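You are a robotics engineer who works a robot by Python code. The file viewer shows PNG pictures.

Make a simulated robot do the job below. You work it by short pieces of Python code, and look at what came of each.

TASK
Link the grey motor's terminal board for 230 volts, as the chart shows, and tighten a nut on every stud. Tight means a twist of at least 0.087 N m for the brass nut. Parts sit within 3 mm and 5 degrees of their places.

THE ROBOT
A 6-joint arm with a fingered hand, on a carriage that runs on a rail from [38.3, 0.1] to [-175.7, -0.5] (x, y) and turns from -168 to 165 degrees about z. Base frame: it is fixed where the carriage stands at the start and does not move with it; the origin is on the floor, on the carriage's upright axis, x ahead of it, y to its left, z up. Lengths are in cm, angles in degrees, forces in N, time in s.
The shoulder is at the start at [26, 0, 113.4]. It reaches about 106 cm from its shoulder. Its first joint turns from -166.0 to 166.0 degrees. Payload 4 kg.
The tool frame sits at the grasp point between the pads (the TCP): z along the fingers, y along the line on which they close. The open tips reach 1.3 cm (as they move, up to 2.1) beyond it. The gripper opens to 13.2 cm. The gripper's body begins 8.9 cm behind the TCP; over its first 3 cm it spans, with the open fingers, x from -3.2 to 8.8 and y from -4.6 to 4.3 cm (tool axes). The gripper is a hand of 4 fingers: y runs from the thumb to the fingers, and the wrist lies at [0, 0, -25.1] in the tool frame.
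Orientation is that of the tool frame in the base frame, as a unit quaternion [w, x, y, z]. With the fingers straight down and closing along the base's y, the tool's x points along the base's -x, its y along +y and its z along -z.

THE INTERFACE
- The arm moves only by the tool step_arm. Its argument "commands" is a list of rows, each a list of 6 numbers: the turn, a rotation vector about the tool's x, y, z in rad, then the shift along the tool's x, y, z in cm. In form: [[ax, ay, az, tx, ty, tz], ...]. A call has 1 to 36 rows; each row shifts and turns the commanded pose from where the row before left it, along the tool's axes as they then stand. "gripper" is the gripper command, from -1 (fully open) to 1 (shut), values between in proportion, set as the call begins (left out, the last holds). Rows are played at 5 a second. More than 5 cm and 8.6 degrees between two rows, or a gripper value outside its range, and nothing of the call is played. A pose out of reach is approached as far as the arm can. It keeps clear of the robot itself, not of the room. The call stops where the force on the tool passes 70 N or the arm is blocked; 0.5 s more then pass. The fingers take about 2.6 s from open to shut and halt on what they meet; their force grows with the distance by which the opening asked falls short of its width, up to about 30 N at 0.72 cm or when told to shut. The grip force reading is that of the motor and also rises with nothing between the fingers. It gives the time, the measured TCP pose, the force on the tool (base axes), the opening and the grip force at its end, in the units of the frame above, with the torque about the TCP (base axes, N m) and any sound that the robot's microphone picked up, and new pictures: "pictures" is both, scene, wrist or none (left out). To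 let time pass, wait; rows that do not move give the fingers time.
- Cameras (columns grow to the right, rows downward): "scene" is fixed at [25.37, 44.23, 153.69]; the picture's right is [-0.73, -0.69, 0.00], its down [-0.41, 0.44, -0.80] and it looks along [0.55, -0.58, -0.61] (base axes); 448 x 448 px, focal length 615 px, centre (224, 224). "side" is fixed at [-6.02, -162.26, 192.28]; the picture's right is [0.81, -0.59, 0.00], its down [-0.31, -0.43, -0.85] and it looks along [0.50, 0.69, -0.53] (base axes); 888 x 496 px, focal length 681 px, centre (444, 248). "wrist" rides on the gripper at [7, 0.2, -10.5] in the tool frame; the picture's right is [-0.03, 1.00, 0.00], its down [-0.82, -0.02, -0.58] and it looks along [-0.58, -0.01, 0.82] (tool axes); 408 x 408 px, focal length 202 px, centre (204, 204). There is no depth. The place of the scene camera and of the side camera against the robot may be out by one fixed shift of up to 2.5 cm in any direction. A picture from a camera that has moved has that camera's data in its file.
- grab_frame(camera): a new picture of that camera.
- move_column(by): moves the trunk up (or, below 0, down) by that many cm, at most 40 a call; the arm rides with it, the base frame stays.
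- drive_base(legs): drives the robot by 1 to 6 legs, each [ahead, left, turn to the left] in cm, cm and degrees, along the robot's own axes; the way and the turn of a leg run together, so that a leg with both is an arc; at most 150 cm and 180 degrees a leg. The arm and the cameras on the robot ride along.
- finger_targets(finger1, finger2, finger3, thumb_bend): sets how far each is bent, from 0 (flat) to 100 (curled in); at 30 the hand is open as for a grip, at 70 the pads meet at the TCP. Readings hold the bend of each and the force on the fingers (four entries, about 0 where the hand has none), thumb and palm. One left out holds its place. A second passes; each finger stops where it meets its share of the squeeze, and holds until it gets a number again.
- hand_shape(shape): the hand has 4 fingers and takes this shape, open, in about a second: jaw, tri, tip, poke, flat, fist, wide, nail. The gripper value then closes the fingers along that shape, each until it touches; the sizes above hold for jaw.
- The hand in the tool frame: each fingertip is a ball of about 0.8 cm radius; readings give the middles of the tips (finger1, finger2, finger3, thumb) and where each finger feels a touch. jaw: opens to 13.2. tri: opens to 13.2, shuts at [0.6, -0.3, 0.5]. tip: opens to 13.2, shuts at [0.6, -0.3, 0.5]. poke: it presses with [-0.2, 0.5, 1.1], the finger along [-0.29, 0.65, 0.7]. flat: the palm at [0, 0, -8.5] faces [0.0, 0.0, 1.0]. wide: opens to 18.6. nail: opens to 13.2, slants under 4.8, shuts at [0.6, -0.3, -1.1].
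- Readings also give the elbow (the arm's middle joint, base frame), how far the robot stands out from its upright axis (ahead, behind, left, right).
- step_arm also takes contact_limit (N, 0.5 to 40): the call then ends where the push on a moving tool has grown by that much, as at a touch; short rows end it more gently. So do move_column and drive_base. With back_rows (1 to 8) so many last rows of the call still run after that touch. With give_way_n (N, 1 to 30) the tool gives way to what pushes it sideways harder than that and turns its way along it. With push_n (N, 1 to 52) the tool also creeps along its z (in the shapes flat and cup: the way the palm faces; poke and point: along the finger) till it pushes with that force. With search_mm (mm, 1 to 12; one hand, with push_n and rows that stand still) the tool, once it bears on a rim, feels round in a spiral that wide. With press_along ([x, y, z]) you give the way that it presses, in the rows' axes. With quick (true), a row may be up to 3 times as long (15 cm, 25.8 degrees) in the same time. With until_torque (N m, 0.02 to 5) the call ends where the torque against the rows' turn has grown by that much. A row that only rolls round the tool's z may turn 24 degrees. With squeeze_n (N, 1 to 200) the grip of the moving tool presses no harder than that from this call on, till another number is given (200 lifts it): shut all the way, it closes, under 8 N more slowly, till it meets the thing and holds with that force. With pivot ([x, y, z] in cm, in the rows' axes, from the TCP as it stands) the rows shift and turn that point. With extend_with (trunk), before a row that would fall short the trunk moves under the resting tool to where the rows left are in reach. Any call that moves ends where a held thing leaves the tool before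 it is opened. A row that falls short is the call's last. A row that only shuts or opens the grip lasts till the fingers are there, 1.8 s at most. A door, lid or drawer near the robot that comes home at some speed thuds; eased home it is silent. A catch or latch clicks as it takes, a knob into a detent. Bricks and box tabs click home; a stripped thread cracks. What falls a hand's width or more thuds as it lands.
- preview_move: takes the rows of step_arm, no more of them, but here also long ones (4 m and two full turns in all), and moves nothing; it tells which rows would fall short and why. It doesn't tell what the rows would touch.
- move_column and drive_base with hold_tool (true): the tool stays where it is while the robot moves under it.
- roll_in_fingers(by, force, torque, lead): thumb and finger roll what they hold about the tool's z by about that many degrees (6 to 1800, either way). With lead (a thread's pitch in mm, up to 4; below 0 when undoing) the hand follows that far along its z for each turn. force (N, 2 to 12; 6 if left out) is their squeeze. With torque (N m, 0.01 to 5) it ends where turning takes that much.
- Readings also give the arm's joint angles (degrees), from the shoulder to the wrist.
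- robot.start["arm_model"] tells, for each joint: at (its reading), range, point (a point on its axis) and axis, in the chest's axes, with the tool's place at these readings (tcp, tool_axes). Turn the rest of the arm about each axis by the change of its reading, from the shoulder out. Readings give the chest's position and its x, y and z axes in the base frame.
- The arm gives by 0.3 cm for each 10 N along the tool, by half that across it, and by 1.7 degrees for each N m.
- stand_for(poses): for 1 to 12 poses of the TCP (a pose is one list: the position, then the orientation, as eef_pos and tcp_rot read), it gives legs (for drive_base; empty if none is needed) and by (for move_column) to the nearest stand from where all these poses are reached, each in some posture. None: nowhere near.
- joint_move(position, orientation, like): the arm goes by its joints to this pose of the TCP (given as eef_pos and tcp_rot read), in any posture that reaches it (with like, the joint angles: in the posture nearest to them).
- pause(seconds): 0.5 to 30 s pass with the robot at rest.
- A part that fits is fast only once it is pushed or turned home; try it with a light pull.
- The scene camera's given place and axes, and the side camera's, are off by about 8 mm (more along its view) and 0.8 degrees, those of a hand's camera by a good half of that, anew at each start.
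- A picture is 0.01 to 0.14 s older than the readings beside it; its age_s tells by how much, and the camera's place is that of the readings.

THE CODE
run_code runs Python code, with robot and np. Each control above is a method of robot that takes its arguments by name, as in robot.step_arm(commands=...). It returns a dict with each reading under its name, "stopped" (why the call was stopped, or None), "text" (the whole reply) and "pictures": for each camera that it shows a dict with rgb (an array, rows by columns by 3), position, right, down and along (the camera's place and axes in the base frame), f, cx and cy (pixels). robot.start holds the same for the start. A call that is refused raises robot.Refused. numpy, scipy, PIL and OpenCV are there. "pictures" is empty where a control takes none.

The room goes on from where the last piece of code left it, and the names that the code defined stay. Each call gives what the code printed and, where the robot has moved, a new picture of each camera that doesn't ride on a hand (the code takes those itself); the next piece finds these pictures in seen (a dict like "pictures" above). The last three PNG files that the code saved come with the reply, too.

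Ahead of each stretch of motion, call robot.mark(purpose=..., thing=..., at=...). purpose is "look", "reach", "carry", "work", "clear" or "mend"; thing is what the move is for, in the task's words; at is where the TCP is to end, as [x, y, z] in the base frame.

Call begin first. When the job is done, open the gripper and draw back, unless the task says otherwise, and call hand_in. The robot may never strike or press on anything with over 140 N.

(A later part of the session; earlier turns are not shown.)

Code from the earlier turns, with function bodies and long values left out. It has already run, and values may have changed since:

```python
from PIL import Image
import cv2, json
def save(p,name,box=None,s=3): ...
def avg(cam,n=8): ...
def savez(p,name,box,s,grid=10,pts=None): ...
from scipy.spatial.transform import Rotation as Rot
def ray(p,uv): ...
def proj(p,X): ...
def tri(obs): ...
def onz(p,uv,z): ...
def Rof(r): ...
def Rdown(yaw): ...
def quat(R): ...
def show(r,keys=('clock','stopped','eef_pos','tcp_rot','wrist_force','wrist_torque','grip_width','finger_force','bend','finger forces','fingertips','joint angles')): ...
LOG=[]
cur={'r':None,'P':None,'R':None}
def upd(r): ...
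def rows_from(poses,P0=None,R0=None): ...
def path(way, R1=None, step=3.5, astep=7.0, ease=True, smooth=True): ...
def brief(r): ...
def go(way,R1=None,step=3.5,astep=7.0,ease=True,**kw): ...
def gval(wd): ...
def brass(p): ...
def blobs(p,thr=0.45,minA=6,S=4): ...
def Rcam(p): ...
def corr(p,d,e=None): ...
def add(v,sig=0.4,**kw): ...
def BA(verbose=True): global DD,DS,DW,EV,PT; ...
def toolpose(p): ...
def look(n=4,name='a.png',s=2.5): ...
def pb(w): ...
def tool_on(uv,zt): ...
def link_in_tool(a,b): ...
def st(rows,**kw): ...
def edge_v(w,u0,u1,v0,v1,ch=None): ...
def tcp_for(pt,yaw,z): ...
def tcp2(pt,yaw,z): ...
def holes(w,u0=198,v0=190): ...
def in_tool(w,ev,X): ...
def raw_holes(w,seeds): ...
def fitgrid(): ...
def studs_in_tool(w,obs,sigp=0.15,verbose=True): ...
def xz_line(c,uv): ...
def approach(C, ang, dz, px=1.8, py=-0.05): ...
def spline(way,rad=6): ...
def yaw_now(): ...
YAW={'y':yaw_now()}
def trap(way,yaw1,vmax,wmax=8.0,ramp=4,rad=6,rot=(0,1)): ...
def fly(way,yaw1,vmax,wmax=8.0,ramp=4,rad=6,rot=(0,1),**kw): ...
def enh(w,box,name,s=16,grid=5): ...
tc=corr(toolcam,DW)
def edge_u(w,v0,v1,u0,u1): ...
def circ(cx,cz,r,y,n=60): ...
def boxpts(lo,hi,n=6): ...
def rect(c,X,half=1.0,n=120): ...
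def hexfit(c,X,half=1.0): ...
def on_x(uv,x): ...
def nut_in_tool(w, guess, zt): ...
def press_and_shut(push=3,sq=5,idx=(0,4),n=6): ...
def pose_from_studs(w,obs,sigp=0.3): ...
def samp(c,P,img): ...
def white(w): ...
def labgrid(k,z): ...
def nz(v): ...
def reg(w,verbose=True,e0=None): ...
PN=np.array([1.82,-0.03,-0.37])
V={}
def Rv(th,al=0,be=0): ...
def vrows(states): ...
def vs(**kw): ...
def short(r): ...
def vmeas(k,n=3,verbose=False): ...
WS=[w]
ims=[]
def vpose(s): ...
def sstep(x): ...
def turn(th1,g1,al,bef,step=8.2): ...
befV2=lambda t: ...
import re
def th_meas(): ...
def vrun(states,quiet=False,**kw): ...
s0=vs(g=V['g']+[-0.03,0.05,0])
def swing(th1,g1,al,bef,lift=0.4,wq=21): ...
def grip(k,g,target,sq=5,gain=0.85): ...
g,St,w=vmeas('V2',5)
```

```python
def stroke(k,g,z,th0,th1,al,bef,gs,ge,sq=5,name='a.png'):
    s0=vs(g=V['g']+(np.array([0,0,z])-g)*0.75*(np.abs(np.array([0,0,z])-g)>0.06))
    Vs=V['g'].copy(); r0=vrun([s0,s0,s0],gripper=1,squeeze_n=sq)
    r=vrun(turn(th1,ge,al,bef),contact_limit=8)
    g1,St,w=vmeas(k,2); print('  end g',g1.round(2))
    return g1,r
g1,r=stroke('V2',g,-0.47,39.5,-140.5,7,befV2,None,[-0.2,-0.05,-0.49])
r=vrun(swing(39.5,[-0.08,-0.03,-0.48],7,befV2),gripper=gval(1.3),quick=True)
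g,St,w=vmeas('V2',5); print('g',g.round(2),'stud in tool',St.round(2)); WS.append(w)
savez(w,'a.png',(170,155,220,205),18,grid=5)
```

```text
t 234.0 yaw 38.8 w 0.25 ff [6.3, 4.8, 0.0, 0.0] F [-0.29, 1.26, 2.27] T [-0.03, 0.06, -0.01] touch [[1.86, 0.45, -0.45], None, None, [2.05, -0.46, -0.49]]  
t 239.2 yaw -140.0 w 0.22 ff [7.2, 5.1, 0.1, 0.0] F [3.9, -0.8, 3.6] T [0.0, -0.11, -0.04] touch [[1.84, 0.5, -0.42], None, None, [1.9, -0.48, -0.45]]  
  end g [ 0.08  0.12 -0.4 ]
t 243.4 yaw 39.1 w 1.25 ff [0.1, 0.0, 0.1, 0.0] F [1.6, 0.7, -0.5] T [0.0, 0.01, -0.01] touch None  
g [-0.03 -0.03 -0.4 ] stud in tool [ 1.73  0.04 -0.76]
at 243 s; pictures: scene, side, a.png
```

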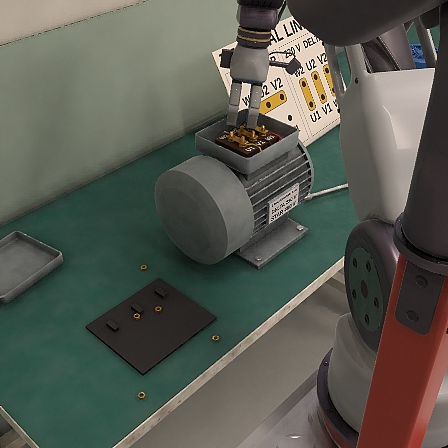

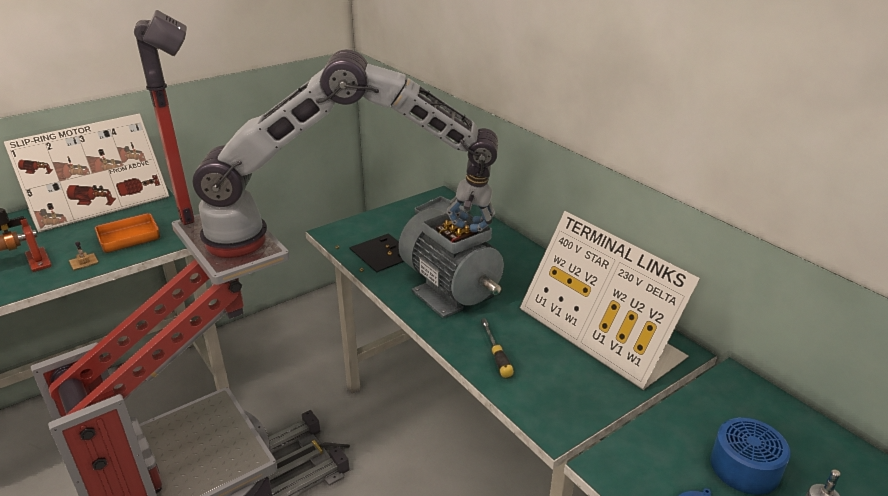

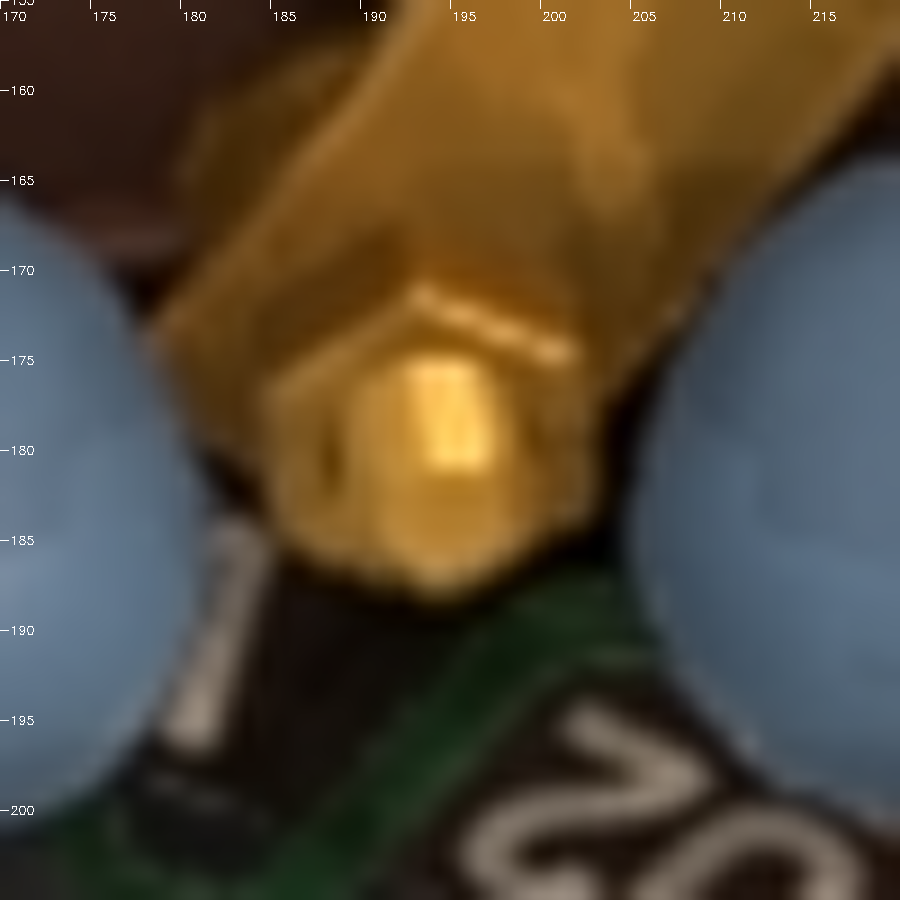

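```python
def hexscore(w,S,up,h,ph,G):
    # hexagon (AF 1) square to the stud, h below the model's stud top; edge strength along its outline
    a=np.cross([0,1,0],up); a/=np.linalg.norm(a); a*=np.sign(a[0]); b=np.cross(-up,a)
    C=S-up*h; pts=[];nrm=[]
    for i in range(6):
        t=np.radians(ph+30+60*i); n=np.cos(t)*a+np.sin(t)*b; d=np.cross(up,n)
        for s in np.linspace(-0.22,0.22,7): pts.append(C+0.5*n+s*d); nrm.append(n)
    return np.array(pts),np.array(nrm)
def px(X):
    X=np.atleast_2d(X)-tc['position']; z=X@tc['along']
    return np.stack([tc['cx']+tc['f']*(X@tc['right'])/z,tc['cy']+tc['f']*(X@tc['down'])/z],1)
import matplotlib; matplotlib.use('Agg')
ims=[]
for w_,(al,be) in zip(WS,[(0,0),(0,0),(7,-9),(7,-9),(7,-9)]):
    e,S=reg(w_,False); up=Rv(39.5,al,be).inv().apply([0,0,1]); p0=px(S['V2'])[0]
    # cut out round the predicted stud top
    M=np.array([[1/16,0,p0[0]-15-0.5],[0,1/16,p0[1]-22-0.5]])
    im=cv2.warpAffine(np.clip(w_['rgb'],0,255).astype('float32'),M,(480,560),flags=cv2.WARP_INVERSE_MAP|cv2.INTER_CUBIC)
    im=np.clip(im,0,255).astype('uint8').copy()
    for h in (0,0.5,1.0):
        q=(px(S['V2']-up*h)[0]-p0+[15,22])*16; cv2.drawMarker(im,(int(q[0]),int(q[1])),(255,0,255),cv2.MARKER_CROSS,10,1)
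    for y in range(0,560,80): cv2.line(im,(0,y),(20,y),(255,255,255),1)
    ims.append(im); print(S['V2'].round(2),p0.round(1))
ims.append(ims[-1]*0)
Image.fromarray(np.vstack([np.hstack(ims[:3]),np.hstack(ims[3:6])])).save('a.png')
```

```text
Traceback (most recent call last):
  File "code93", line 12, in <module>
    import matplotlib; matplotlib.use('Agg')
    ^^^^^^^^^^^^^^^^^
ModuleNotFoundError: No module named 'matplotlib'
at 243 s; pictures: none, as the robot has not moved
```

```python
def cut(w_,k,th,al,be):
    e,S=reg(w_,False); up=Rv(th,al,be).inv().apply([0,0,1]); p0=px(S[k])[0]
    M=np.array([[1/16,0,p0[0]-15-0.5],[0,1/16,p0[1]-22-0.5]])
    im=cv2.warpAffine(np.clip(w_['rgb'],0,255).astype('float32'),M,(480,560),flags=cv2.WARP_INVERSE_MAP|cv2.INTER_CUBIC)
    im=np.clip(im,0,255).astype('uint8').copy()
    for h in (0,0.5,1.0):
        q=(px(S[k]-up*h)[0]-p0+[15,22])*16; cv2.drawMarker(im,(int(q[0]),int(q[1])),(255,0,255),cv2.MARKER_CROSS,10,1)
    for y in range(0,560,80): cv2.line(im,(0,y),(20,y),(255,255,255),1)
    return im
ims=[cut(w_,'V2',39.5,al,be) for w_,(al,be) in zip(WS,[(0,0),(0,0),(7,-9),(7,-9),(7,-9)])]
ims.append(ims[-1]*0)
Image.fromarray(np.vstack([np.hstack(ims[:3]),np.hstack(ims[3:6])])).save('a.png')
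```

```text
at 243 s; pictures: a.png
```

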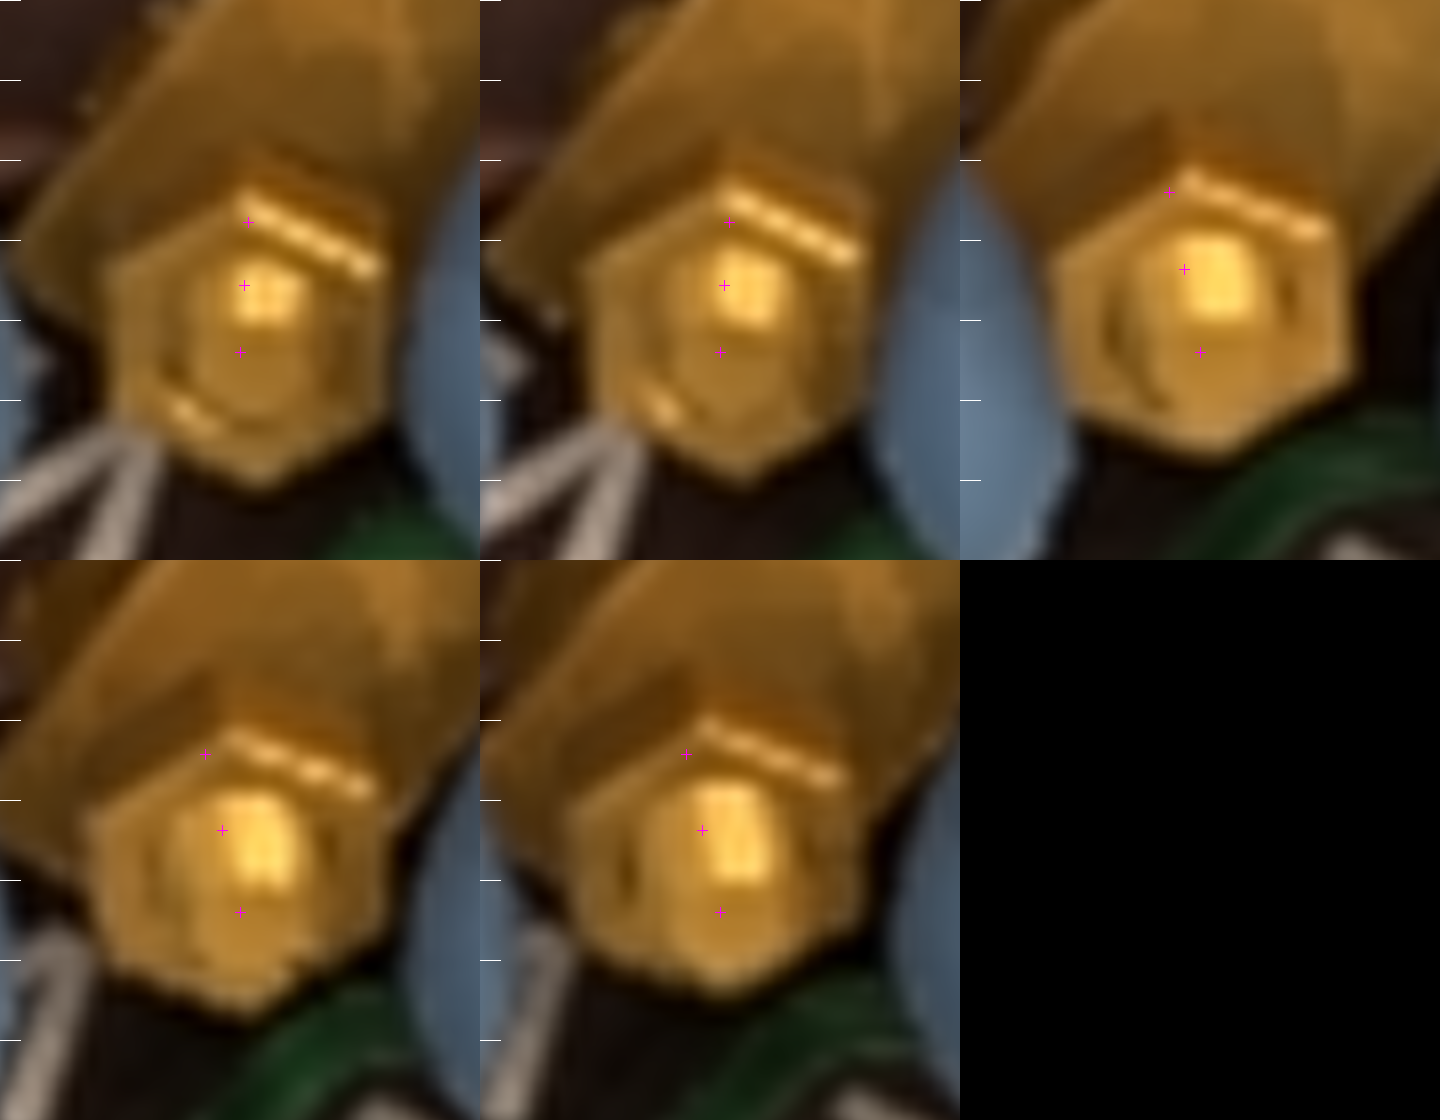

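```python
g1,r=stroke('V2',g,-0.50,39.5,-140.5,7,befV2,None,[-0.2,-0.05,-0.55])
r=vrun(swing(39.5,[-0.06,-0.03,-0.55],7,befV2),gripper=gval(1.3),quick=True)
g,St,w=vmeas('V2',5); print('g',g.round(2),'stud in tool',St.round(2)); WS.append(w)
ims=[cut(w_,'V2',39.5,7,-9) for w_ in WS[-3:]]; Image.fromarray(np.hstack(ims)).save('a.png')
```

```text
t 244.5 yaw 38.9 w 0.29 ff [4.8, 4.7, 0.1, 0.1] F [0.67, -0.63, 1.12] T [-0.03, 0.02, 0.0] touch [[1.9, 0.47, -0.6], None, None, [1.95, -0.49, -0.66]]  
t 249.7 yaw -139.9 w 0.2 ff [6.8, 5.0, 0.0, 0.0] F [2.7, -0.1, 3.5] T [0.03, -0.05, -0.05] touch [[1.8, 0.5, -0.46], None, None, [1.89, -0.5, -0.34]]  
  end g [ 0.04  0.08 -0.47]
t 253.9 yaw 39.2 w 1.26 ff [0.0, 1.2, 0.1, 0.1] F [-0.1, 0.2, 1.9] T [-0.07, 0.0, 0.03] touch [None, None, None, [2.13, -0.95, -0.37]]  
g [-0.06  0.13 -0.52] stud in tool [ 1.8  -0.09 -0.9 ]
at 254 s; pictures: scene, side, a.png
```

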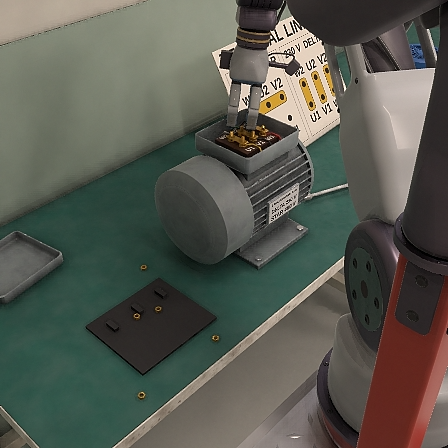

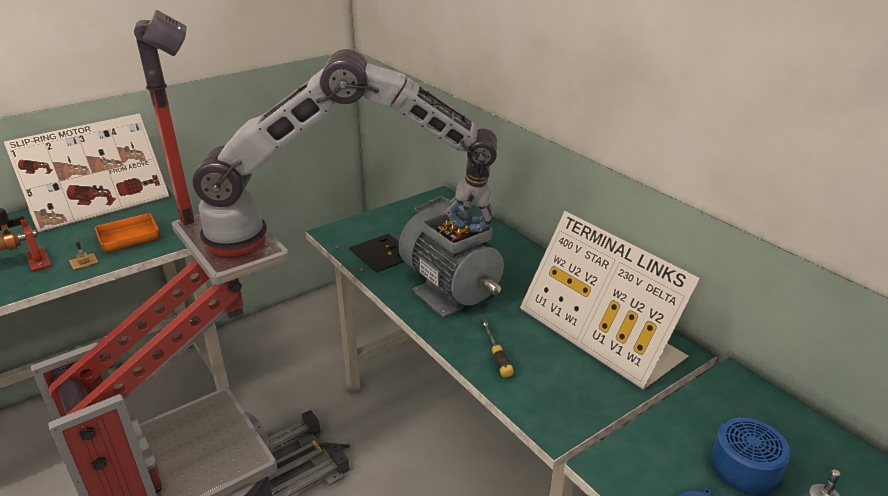

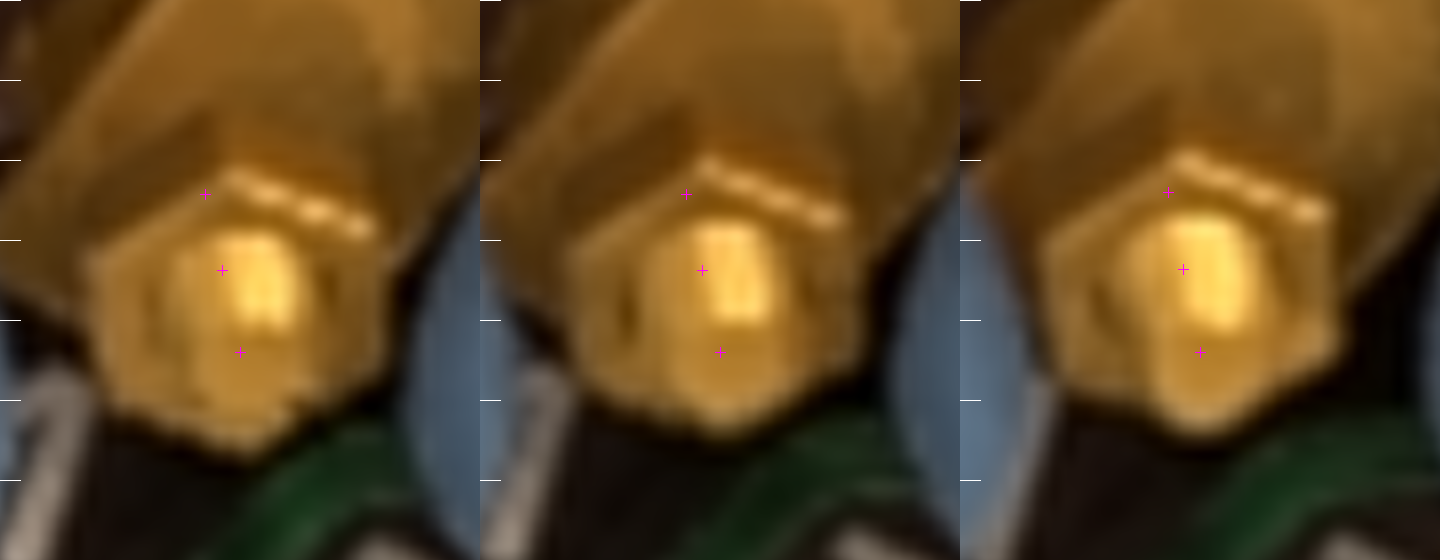

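```python
s0=vs(g=V['g']+[0.03,-0.09,0.03]); r0=vrun([s0,s0,s0],gripper=1,squeeze_n=5)
r=vrun(turn(-140.5,[-0.18,-0.05,-0.56],7,befV2),contact_limit=8)
g1,St,w=vmeas('V2',3); print('  end g',g1.round(2)); savez(w,'b.png',(160,145,230,215),10,grid=10)
def tq(n=4):
    # twist about the stud, with the side force's lever taken out
    out=[]
    for i in range(n):
        r=upd(robot.pause(seconds=0.5)); F=np.array(r['mean force']); T=np.array(r['wrist_torque'])
        out.append((T-np.cross(Rv(V['th'],V['al'],V['be']).apply(PN)/100,F))[2])
    return np.array(out)
def tq1(r):
    F=np.array(r.get('mean force',r['wrist_force'])); return float((np.array(r['wrist_torque'])-np.cross(Rv(V['th'],V['al'],V['be']).apply(PN)/100,F))[2])
print('twist',round(tq1(r),3))
```

```text
t 255.4 yaw 38.9 w 0.29 ff [5.8, 3.8, 0.0, 0.1] F [-0.66, 1.71, 1.25] T [-0.01, 0.04, 0.02] touch [[1.72, 0.29, -0.43], None, None, [2.04, -0.64, -0.5]]  
t 260.7 yaw -140.2 w 0.2 ff [8.4, 2.9, 0.0, 0.0] F [4.0, -4.5, 2.4] T [0.04, -0.06, -0.12] touch [[1.89, 0.49, -0.3], None, None, [2.01, -0.62, -0.42]]  
  end g [ 0.09  0.04 -0.42]
twist -0.009
at 261 s; pictures: scene, side, b.png
```

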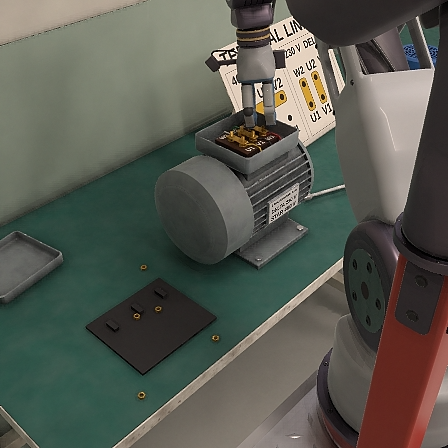

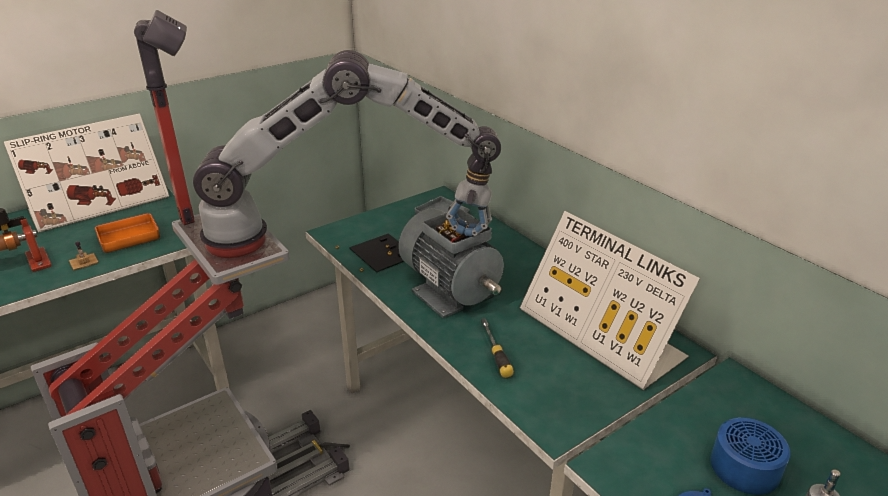

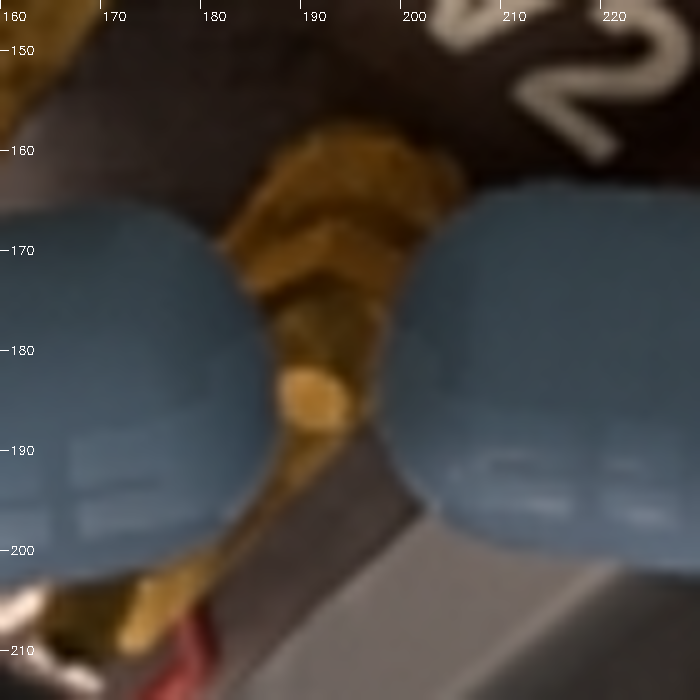

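```python
r=vrun(swing(39.5,[-0.05,-0.08,-0.53],7,befV2),gripper=gval(1.3),quick=True)
g,St,w=vmeas('V2',5); print('g',g.round(2),'stud in tool',St.round(2)); WS.append(w)
ims=[cut(w_,'V2',39.5,7,-9) for w_ in WS[-3:]]; Image.fromarray(np.hstack(ims)).save('a.png')
```

```text
t 264.9 yaw 39.0 w 1.3 ff [0.1, 0.0, 0.0, 0.0] F [0.5, -0.2, 0.2] T [0.01, -0.03, 0.0] touch None  
g [ 0.01 -0.04 -0.45] stud in tool [ 1.74  0.08 -0.8 ]
at 265 s; pictures: scene, side, a.png
```

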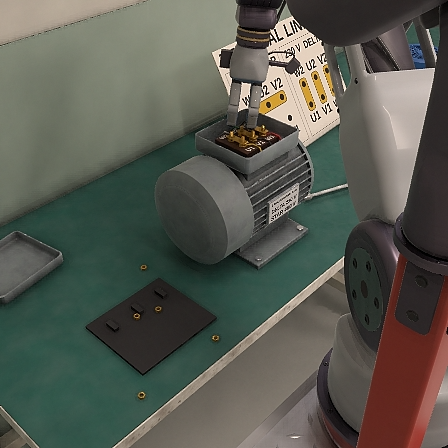

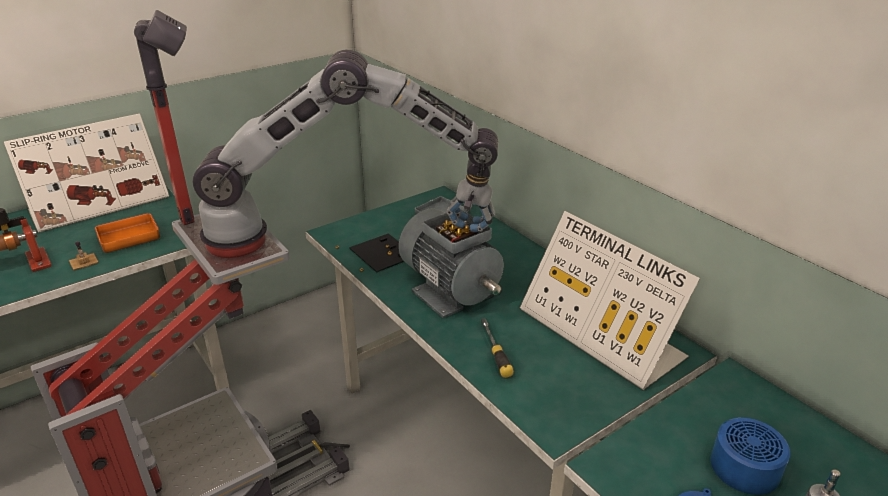

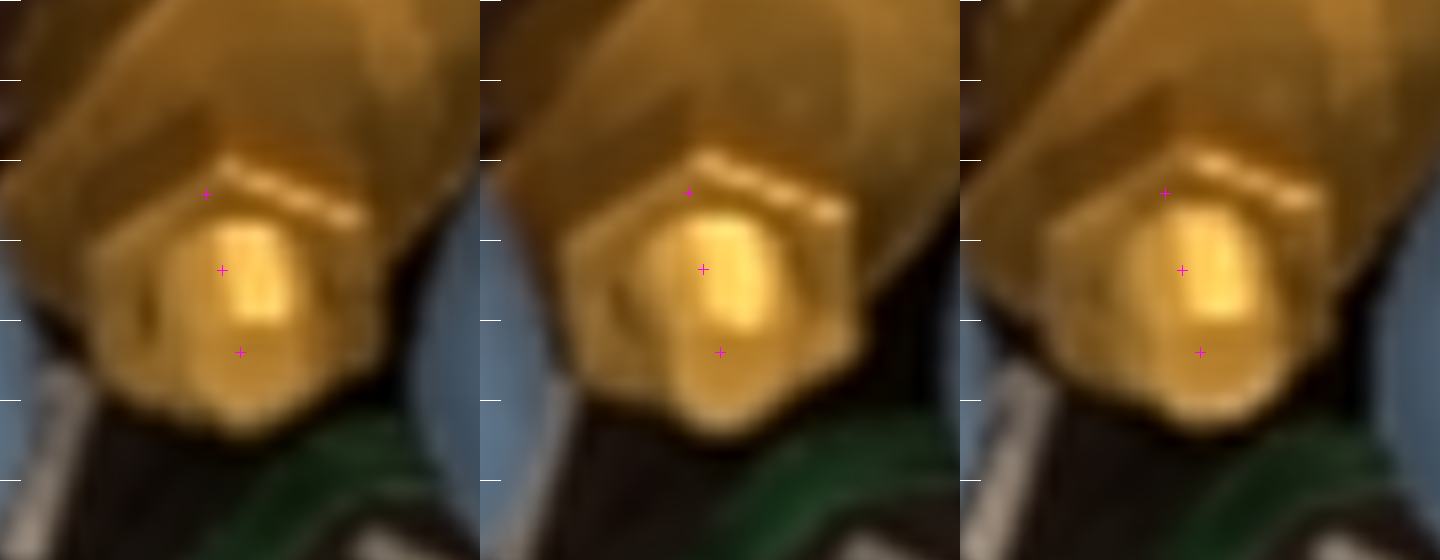

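```python
s0=vs(g=V['g']+[0.0,0.02,-0.05]); r0=vrun([s0,s0,s0],gripper=1,squeeze_n=5)
r=vrun(turn(-140.5,[-0.15,-0.09,-0.61],7,befV2),contact_limit=8)
g1,St,w=vmeas('V2',3); print('  end g',g1.round(2),'twist',round(tq1(r),3)); savez(w,'b.png',(160,145,230,215),10,grid=10)
```

```text
t 266.1 yaw 38.7 w 0.29 ff [4.8, 4.5, 0.0, 0.0] F [-0.04, -0.07, 0.79] T [0.01, -0.01, 0.02] touch [[1.82, 0.54, -0.54], None, None, [1.99, -0.5, -0.47]]  
t 271.4 yaw -140.0 w 0.23 ff [7.0, 4.5, 0.1, 0.0] F [1.6, -1.9, 2.8] T [0.04, -0.03, -0.01] touch [[1.78, 0.61, -0.36], None, None, [1.94, -0.44, -0.4]]  
  end g [ 0.07  0.08 -0.52] twist 0.036
at 271 s; pictures: scene, side, b.png
```

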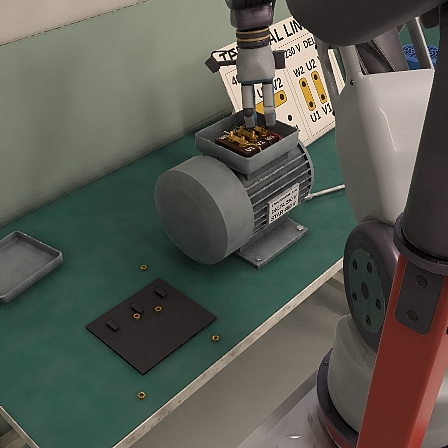

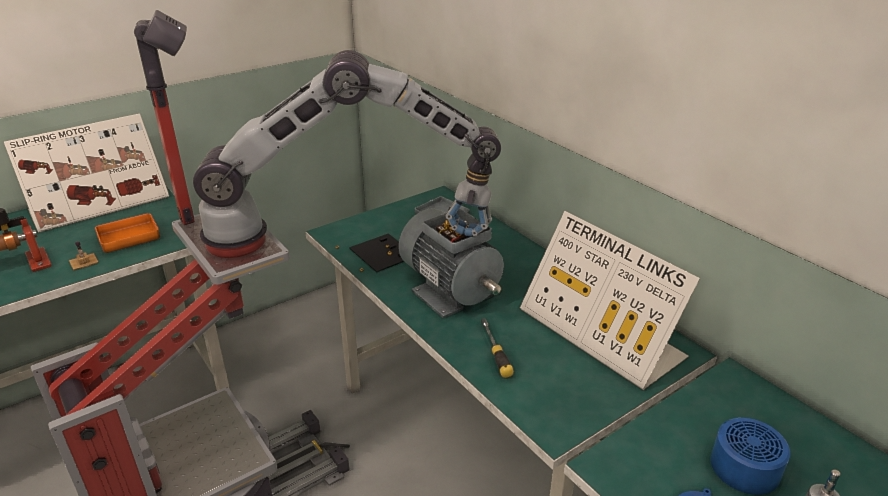

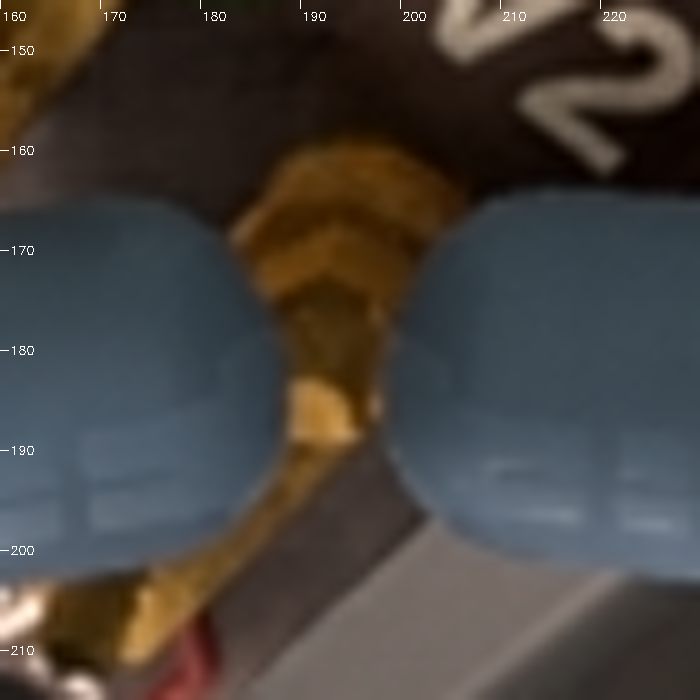

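```python
r=vrun(swing(39.5,[-0.05,-0.06,-0.58],7,befV2),gripper=gval(1.3),quick=True)
g,St,w=vmeas('V2',5); print('g',g.round(2),'stud in tool',St.round(2)); WS.append(w)
ims=[cut(w_,'V2',39.5,7,-9) for w_ in WS[-3:]]; Image.fromarray(np.hstack(ims)).save('a.png')
```

```text
t 275.6 yaw 39.2 w 1.28 ff [0.0, 0.6, 0.1, 0.1] F [0.5, -0.9, 0.8] T [-0.01, 0.03, -0.02] touch [None, None, None, [2.0, -0.94, -0.35]]  
g [-0.03  0.   -0.5 ] stud in tool [ 1.74  0.03 -0.86]
at 276 s; pictures: scene, side, a.png
```

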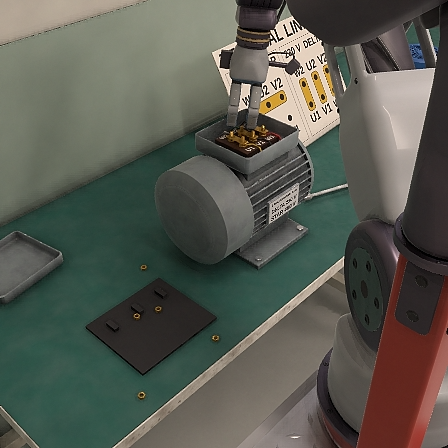

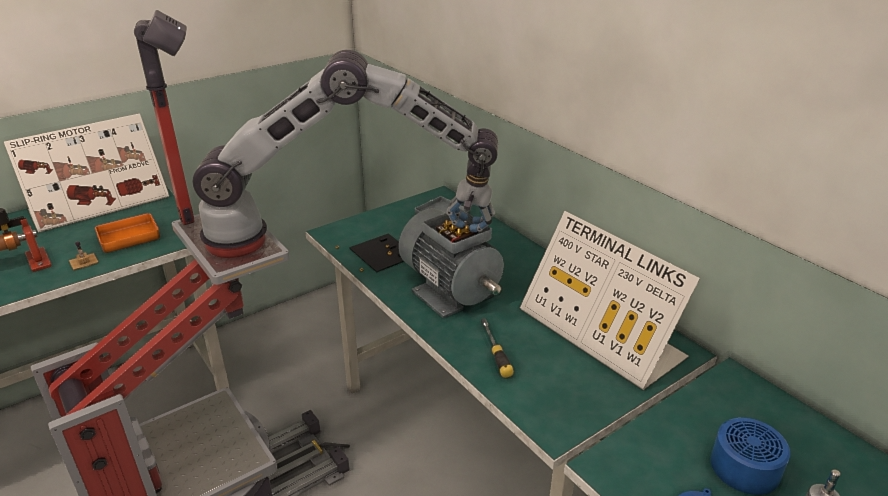

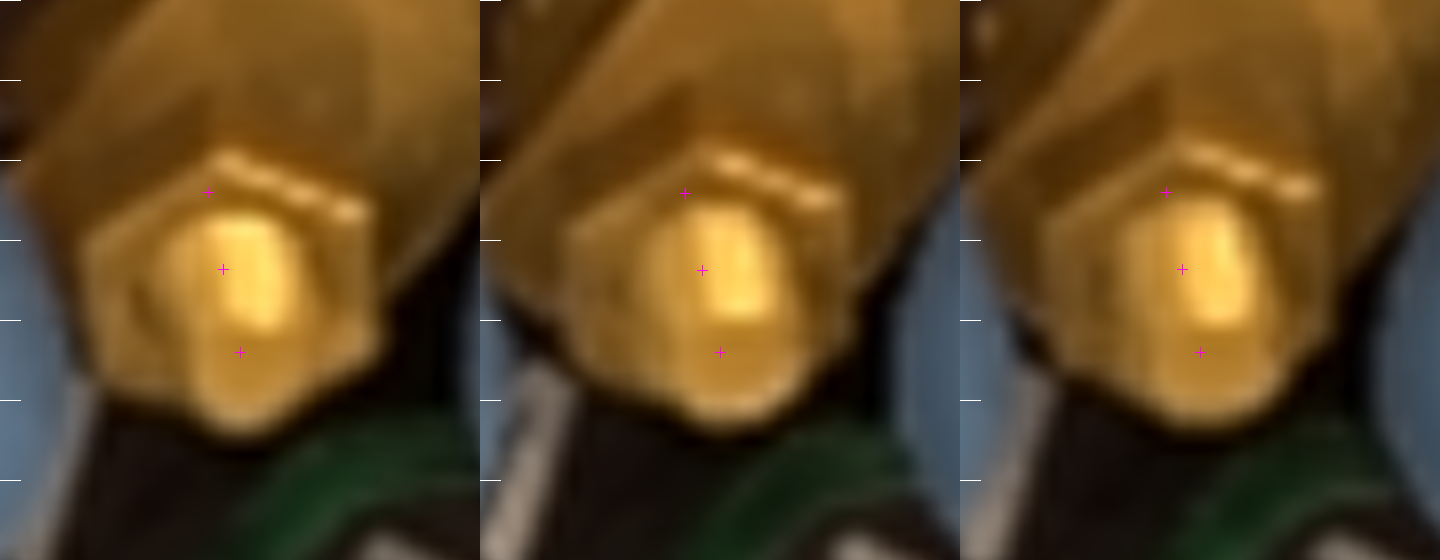

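```python
s0=vs(g=V['g']+[0.02,0.0,-0.03]); r0=vrun([s0,s0,s0],gripper=1,squeeze_n=5)
r=vrun(turn(-140.5,[-0.15,-0.09,-0.64],7,befV2),contact_limit=8)
g1,St,w=vmeas('V2',3); print('  end g',g1.round(2),'twist',round(tq1(r),3)); savez(w,'b.png',(160,145,230,215),10,grid=10)
```

```text
t 277.1 yaw 39.1 w 0.29 ff [5.3, 5.3, 0.1, 0.1] F [0.43, -0.4, 2.12] T [0.0, 0.05, 0.05] touch [[1.92, 0.46, -0.6], None, None, [2.03, -0.65, -0.49]]  
t 282.2 yaw -139.8 w 0.29 ff [8.2, 4.5, 0.0, 0.0] F [4.4, 1.4, 1.0] T [0.0, -0.07, -0.01] touch [[1.71, 0.68, -0.33], None, None, [2.04, -0.43, -0.47]]  
  end g [ 0.08  0.13 -0.62] twist 0.021
at 282 s; pictures: scene, side, b.png
```

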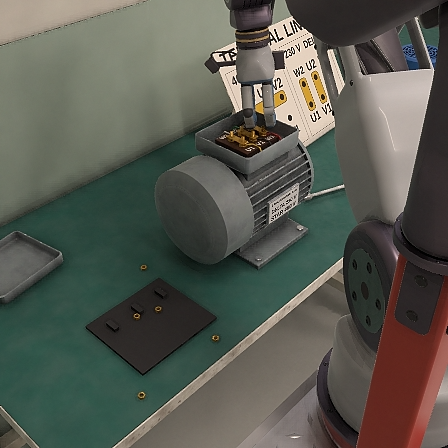

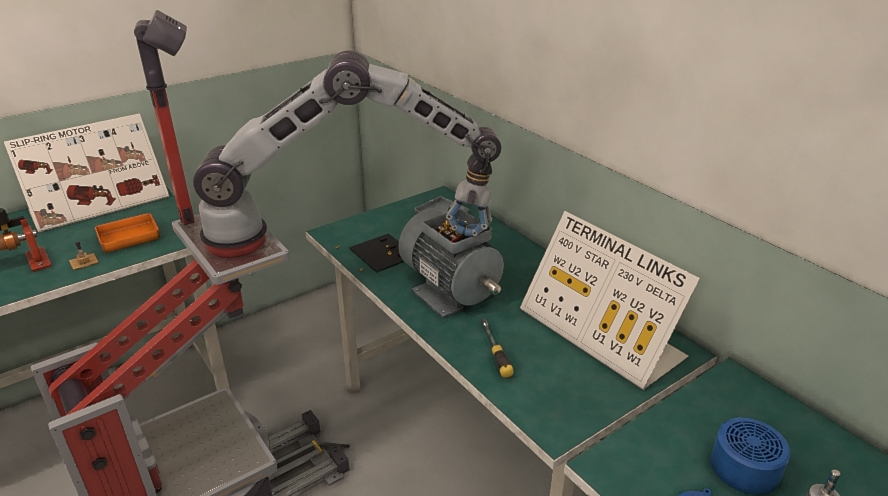

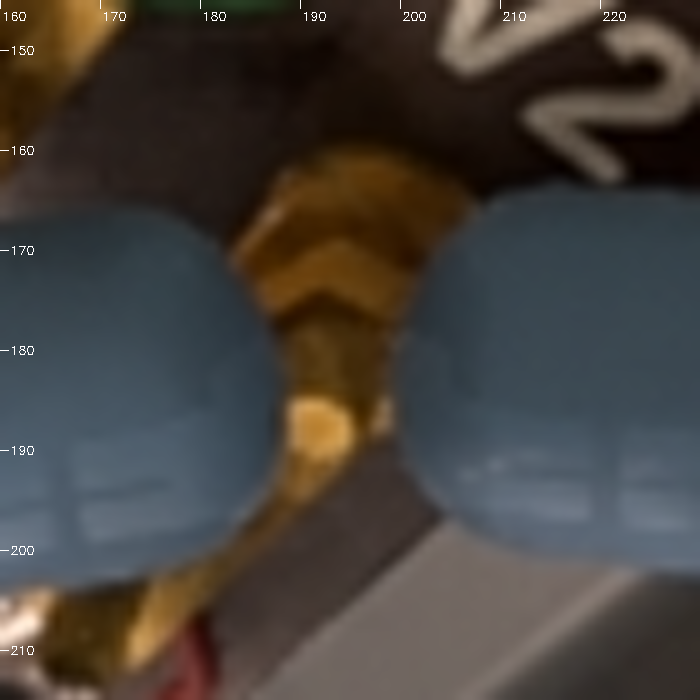

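```python
r=vrun(swing(39.5,[-0.05,-0.08,-0.57],7,befV2),gripper=gval(1.3),quick=True)
g,St,w=vmeas('V2',5); print('g',g.round(2),'stud in tool',St.round(2)); WS.append(w)
ims=[cut(w_,'V2',39.5,7,-9) for w_ in WS[-3:]]; Image.fromarray(np.hstack(ims)).save('a.png')
```

```text
t 286.3 yaw 39.2 w 1.32 ff [0.0, 0.6, 0.0, 0.1] F [-0.6, -0.1, 0.6] T [0.01, 0.03, 0.0] touch [None, None, None, [2.02, -0.84, -0.32]]  
g [-0.05 -0.   -0.52] stud in tool [ 1.71  0.02 -0.88]
at 286 s; pictures: scene, side, a.png
```

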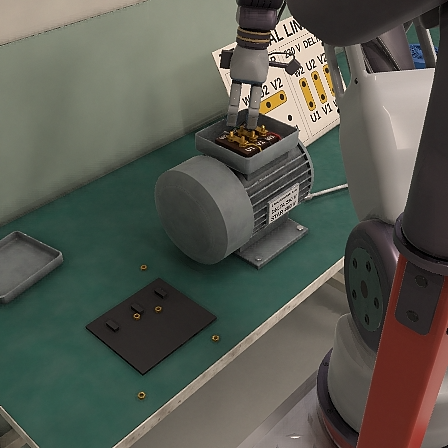

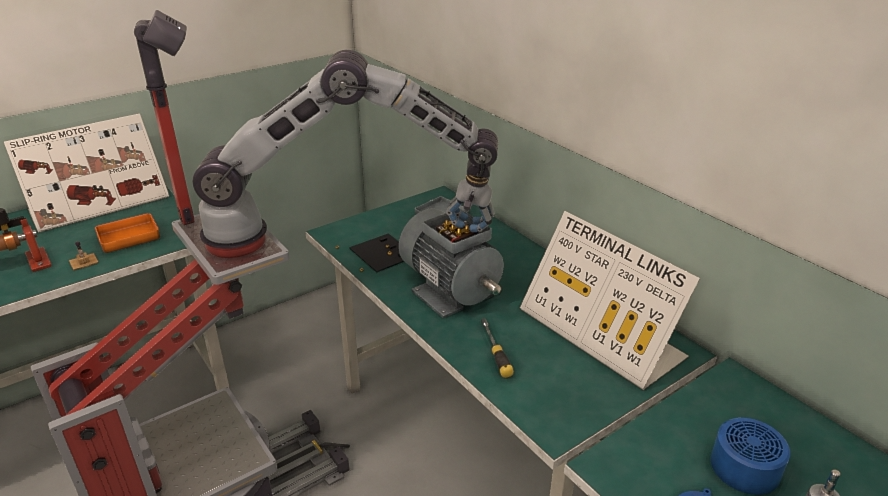

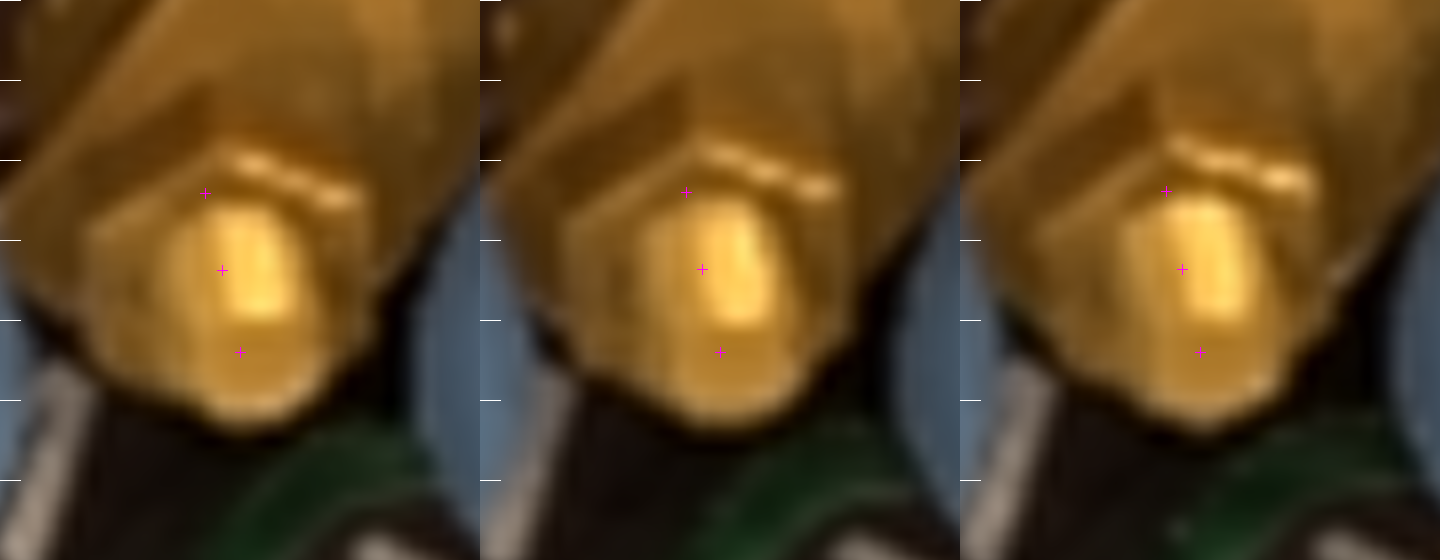

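```python
s0=vs(g=V['g']+[0.04,0.01,-0.03]); r0=vrun([s0,s0,s0,s0],gripper=1,squeeze_n=14); print('twist',round(tq1(r0),3),r0['fingertips'])
for i in range(3):
    r=vrun([vs(th=V['th']-4),vs(th=V['th']-8),vs(th=V['th']-8),vs(th=V['th']-8)]); t=tq1(r); print('twist',round(t,3),r['fingertips'][0],r['fingertips'][3])
    if t>0.1: break
g1,St,w=vmeas('V2',4); print('  g',g1.round(2)); savez(w,'b.png',(160,145,230,215),10,grid=10)
```

```text
t 288.0 yaw 39.1 w 0.2 ff [9.3, 7.1, 0.1, 0.1] F [-0.86, 1.05, 1.19] T [0.01, 0.02, 0.03] touch [[1.75, 0.48, -0.4], None, None, [2.21, -0.49, -0.43]]  
twist 0.055 [[1.82, 1.07, -1.0], [-1.81, 0.58, -1.25], [-1.76, -0.6, -1.21], [1.77, -1.02, -1.05]]
t 289.0 yaw 31.2 w 0.16 ff [13.6, 13.6, 0.0, 0.0] F [0.67, -1.02, 3.19] T [-0.08, 0.04, 0.06] touch [[1.77, 0.53, -0.38], None, None, [2.17, -0.48, -0.31]]  
twist 0.037 [1.82, 1.07, -1.0] [1.77, -1.02, -1.05]
t 290.1 yaw 23.2 w 0.13 ff [12.8, 15.2, 0.0, 0.0] F [1.4, -2.61, 1.74] T [-0.04, 0.01, 0.16] touch [[1.81, 0.52, -0.37], None, None, [2.17, -0.65, -0.38]]  
twist 0.105 [1.83, 0.96, -1.05] [1.77, -1.02, -1.05]
  g [-0.   -0.03 -0.46]
at 290 s; pictures: scene, side, b.png
```

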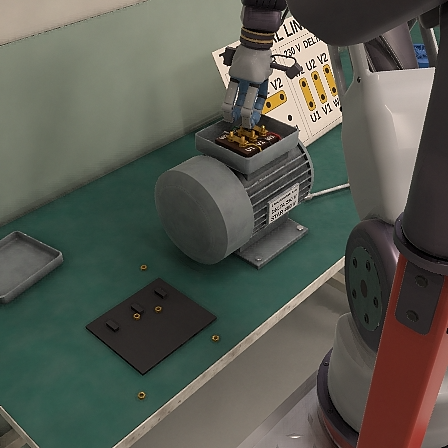

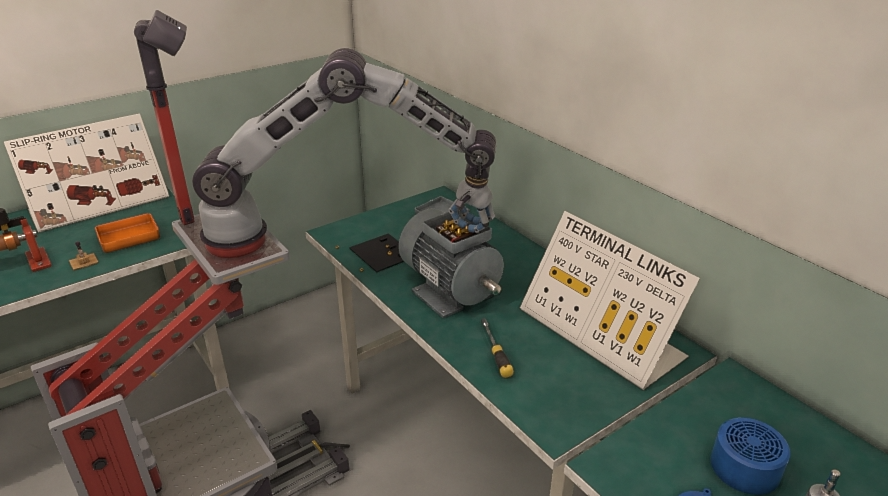

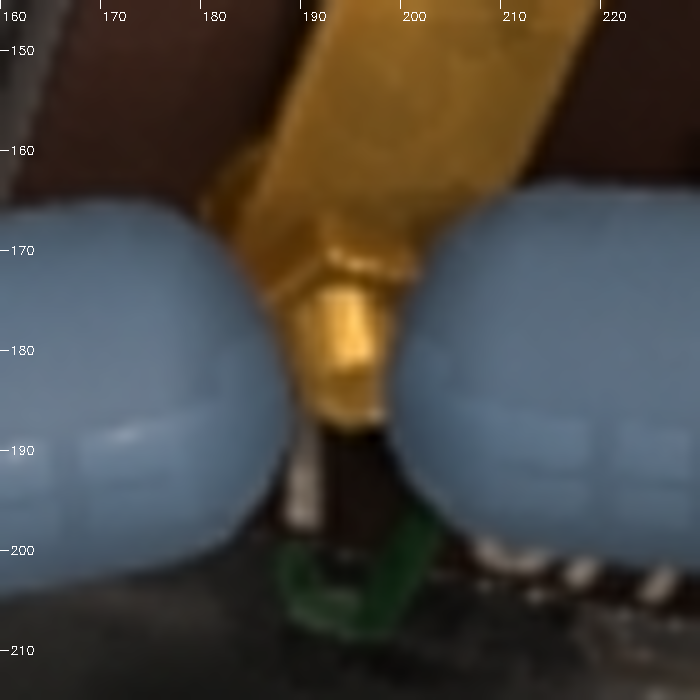

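```python
t=tq(4); print(t.round(3),t.mean().round(3)); print(LOG[-1]['text'])
T0=[r['wrist_torque'][2] for r in LOG if max(r.get('finger forces',[9]))<0.3 and r['clock']>130]; print(np.mean(T0),np.std(T0),len(T0))
```

```text
[0.058 0.087 0.1   0.076] 0.08
clock: 292.1
eef_pos: [95.55, -34.77, 96.54]
tcp_rot: [0.037, -0.204, 0.974, 0.087]
wrist_force: [-0.8, -3.8, 1.1]
mean force: [0.18, -3.14, 1.64]
wrist_torque: [-0.04, 0.07, 0.13]
grip_width: 0.13
finger_force: 14.2
shape: nail
bend: [73.0, 76.0, 76.0, 59.0]
finger forces: [12.8, 0.1, 0.0, 0.0, 15.2, 0.0]
fingertips: [[1.83, 0.96, -1.05], [-1.81, 0.58, -1.25], [-1.86, -0.55, -1.22], [1.77, -1.02, -1.05]]
touch: [[1.72, 0.47, -0.41], -, -, [2.14, -0.58, -0.33]]
joint angles: [36.4, 46.1, 0.0, 79.6, 11.4, 59.4, -156.4]
elbow: [68.01, -19.87, 140.14]
trunk travel left (down, up): [-45.0, 17.8]
robot x, y, heading: [15.37, -0.31, -0.1]
stands out: [85.3, 214.1, 24.6, 45.7]
chest position: [41.44, -0.05, 113.49]
chest axes: [[1.0, -0.0001, 0.0], [0.0001, 1.0, 0.0001], [0.0, -0.0001, 1.0]]
0.0015789473684210522 0.016940502041506402 19
at 292 s; pictures: scene, side
```

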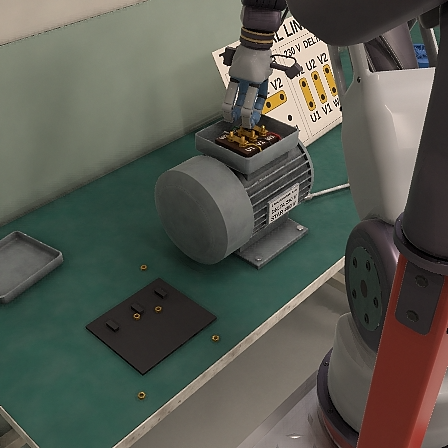

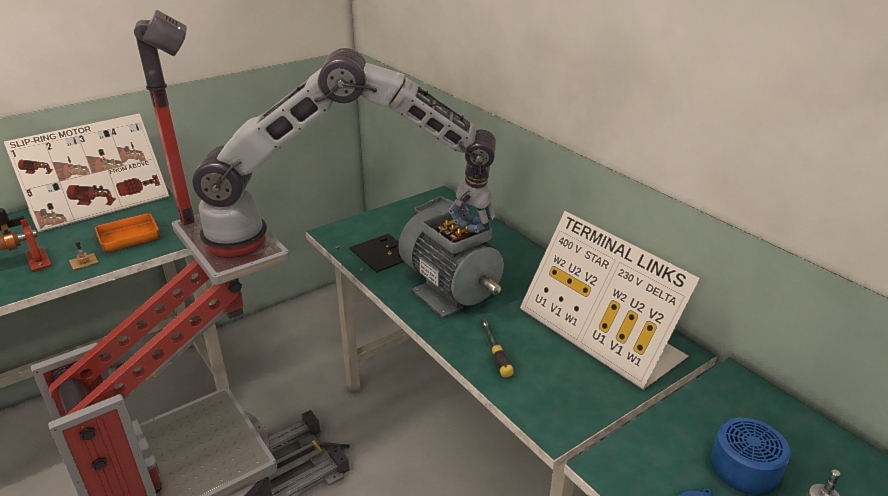

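```python
th=V['th']
r=vrun([vs(),vs(th=th-3),vs(th=th-6),vs(th=th-9),vs(th=th-9),vs(th=th-9)],squeeze_n=20); t=np.append(tq(2),tq1(r)); print(t.round(3),t.mean().round(3))
g1,St,w=vmeas('V2',4); print('  g',g1.round(2)); savez(w,'b.png',(160,145,230,215),10,grid=10)
```

```text
t 293.4 yaw 14.4 w 0.04 ff [17.5, 19.4, 0.0, 0.0] F [-1.5, -2.84, 0.6] T [0.0, 0.02, 0.14] touch [[1.77, 0.51, -0.25], None, None, [2.22, -0.66, -0.26]]  
[0.102 0.104 0.098] 0.101
  g [-0.03 -0.01 -0.43]
at 294 s; pictures: scene, side, b.png
```

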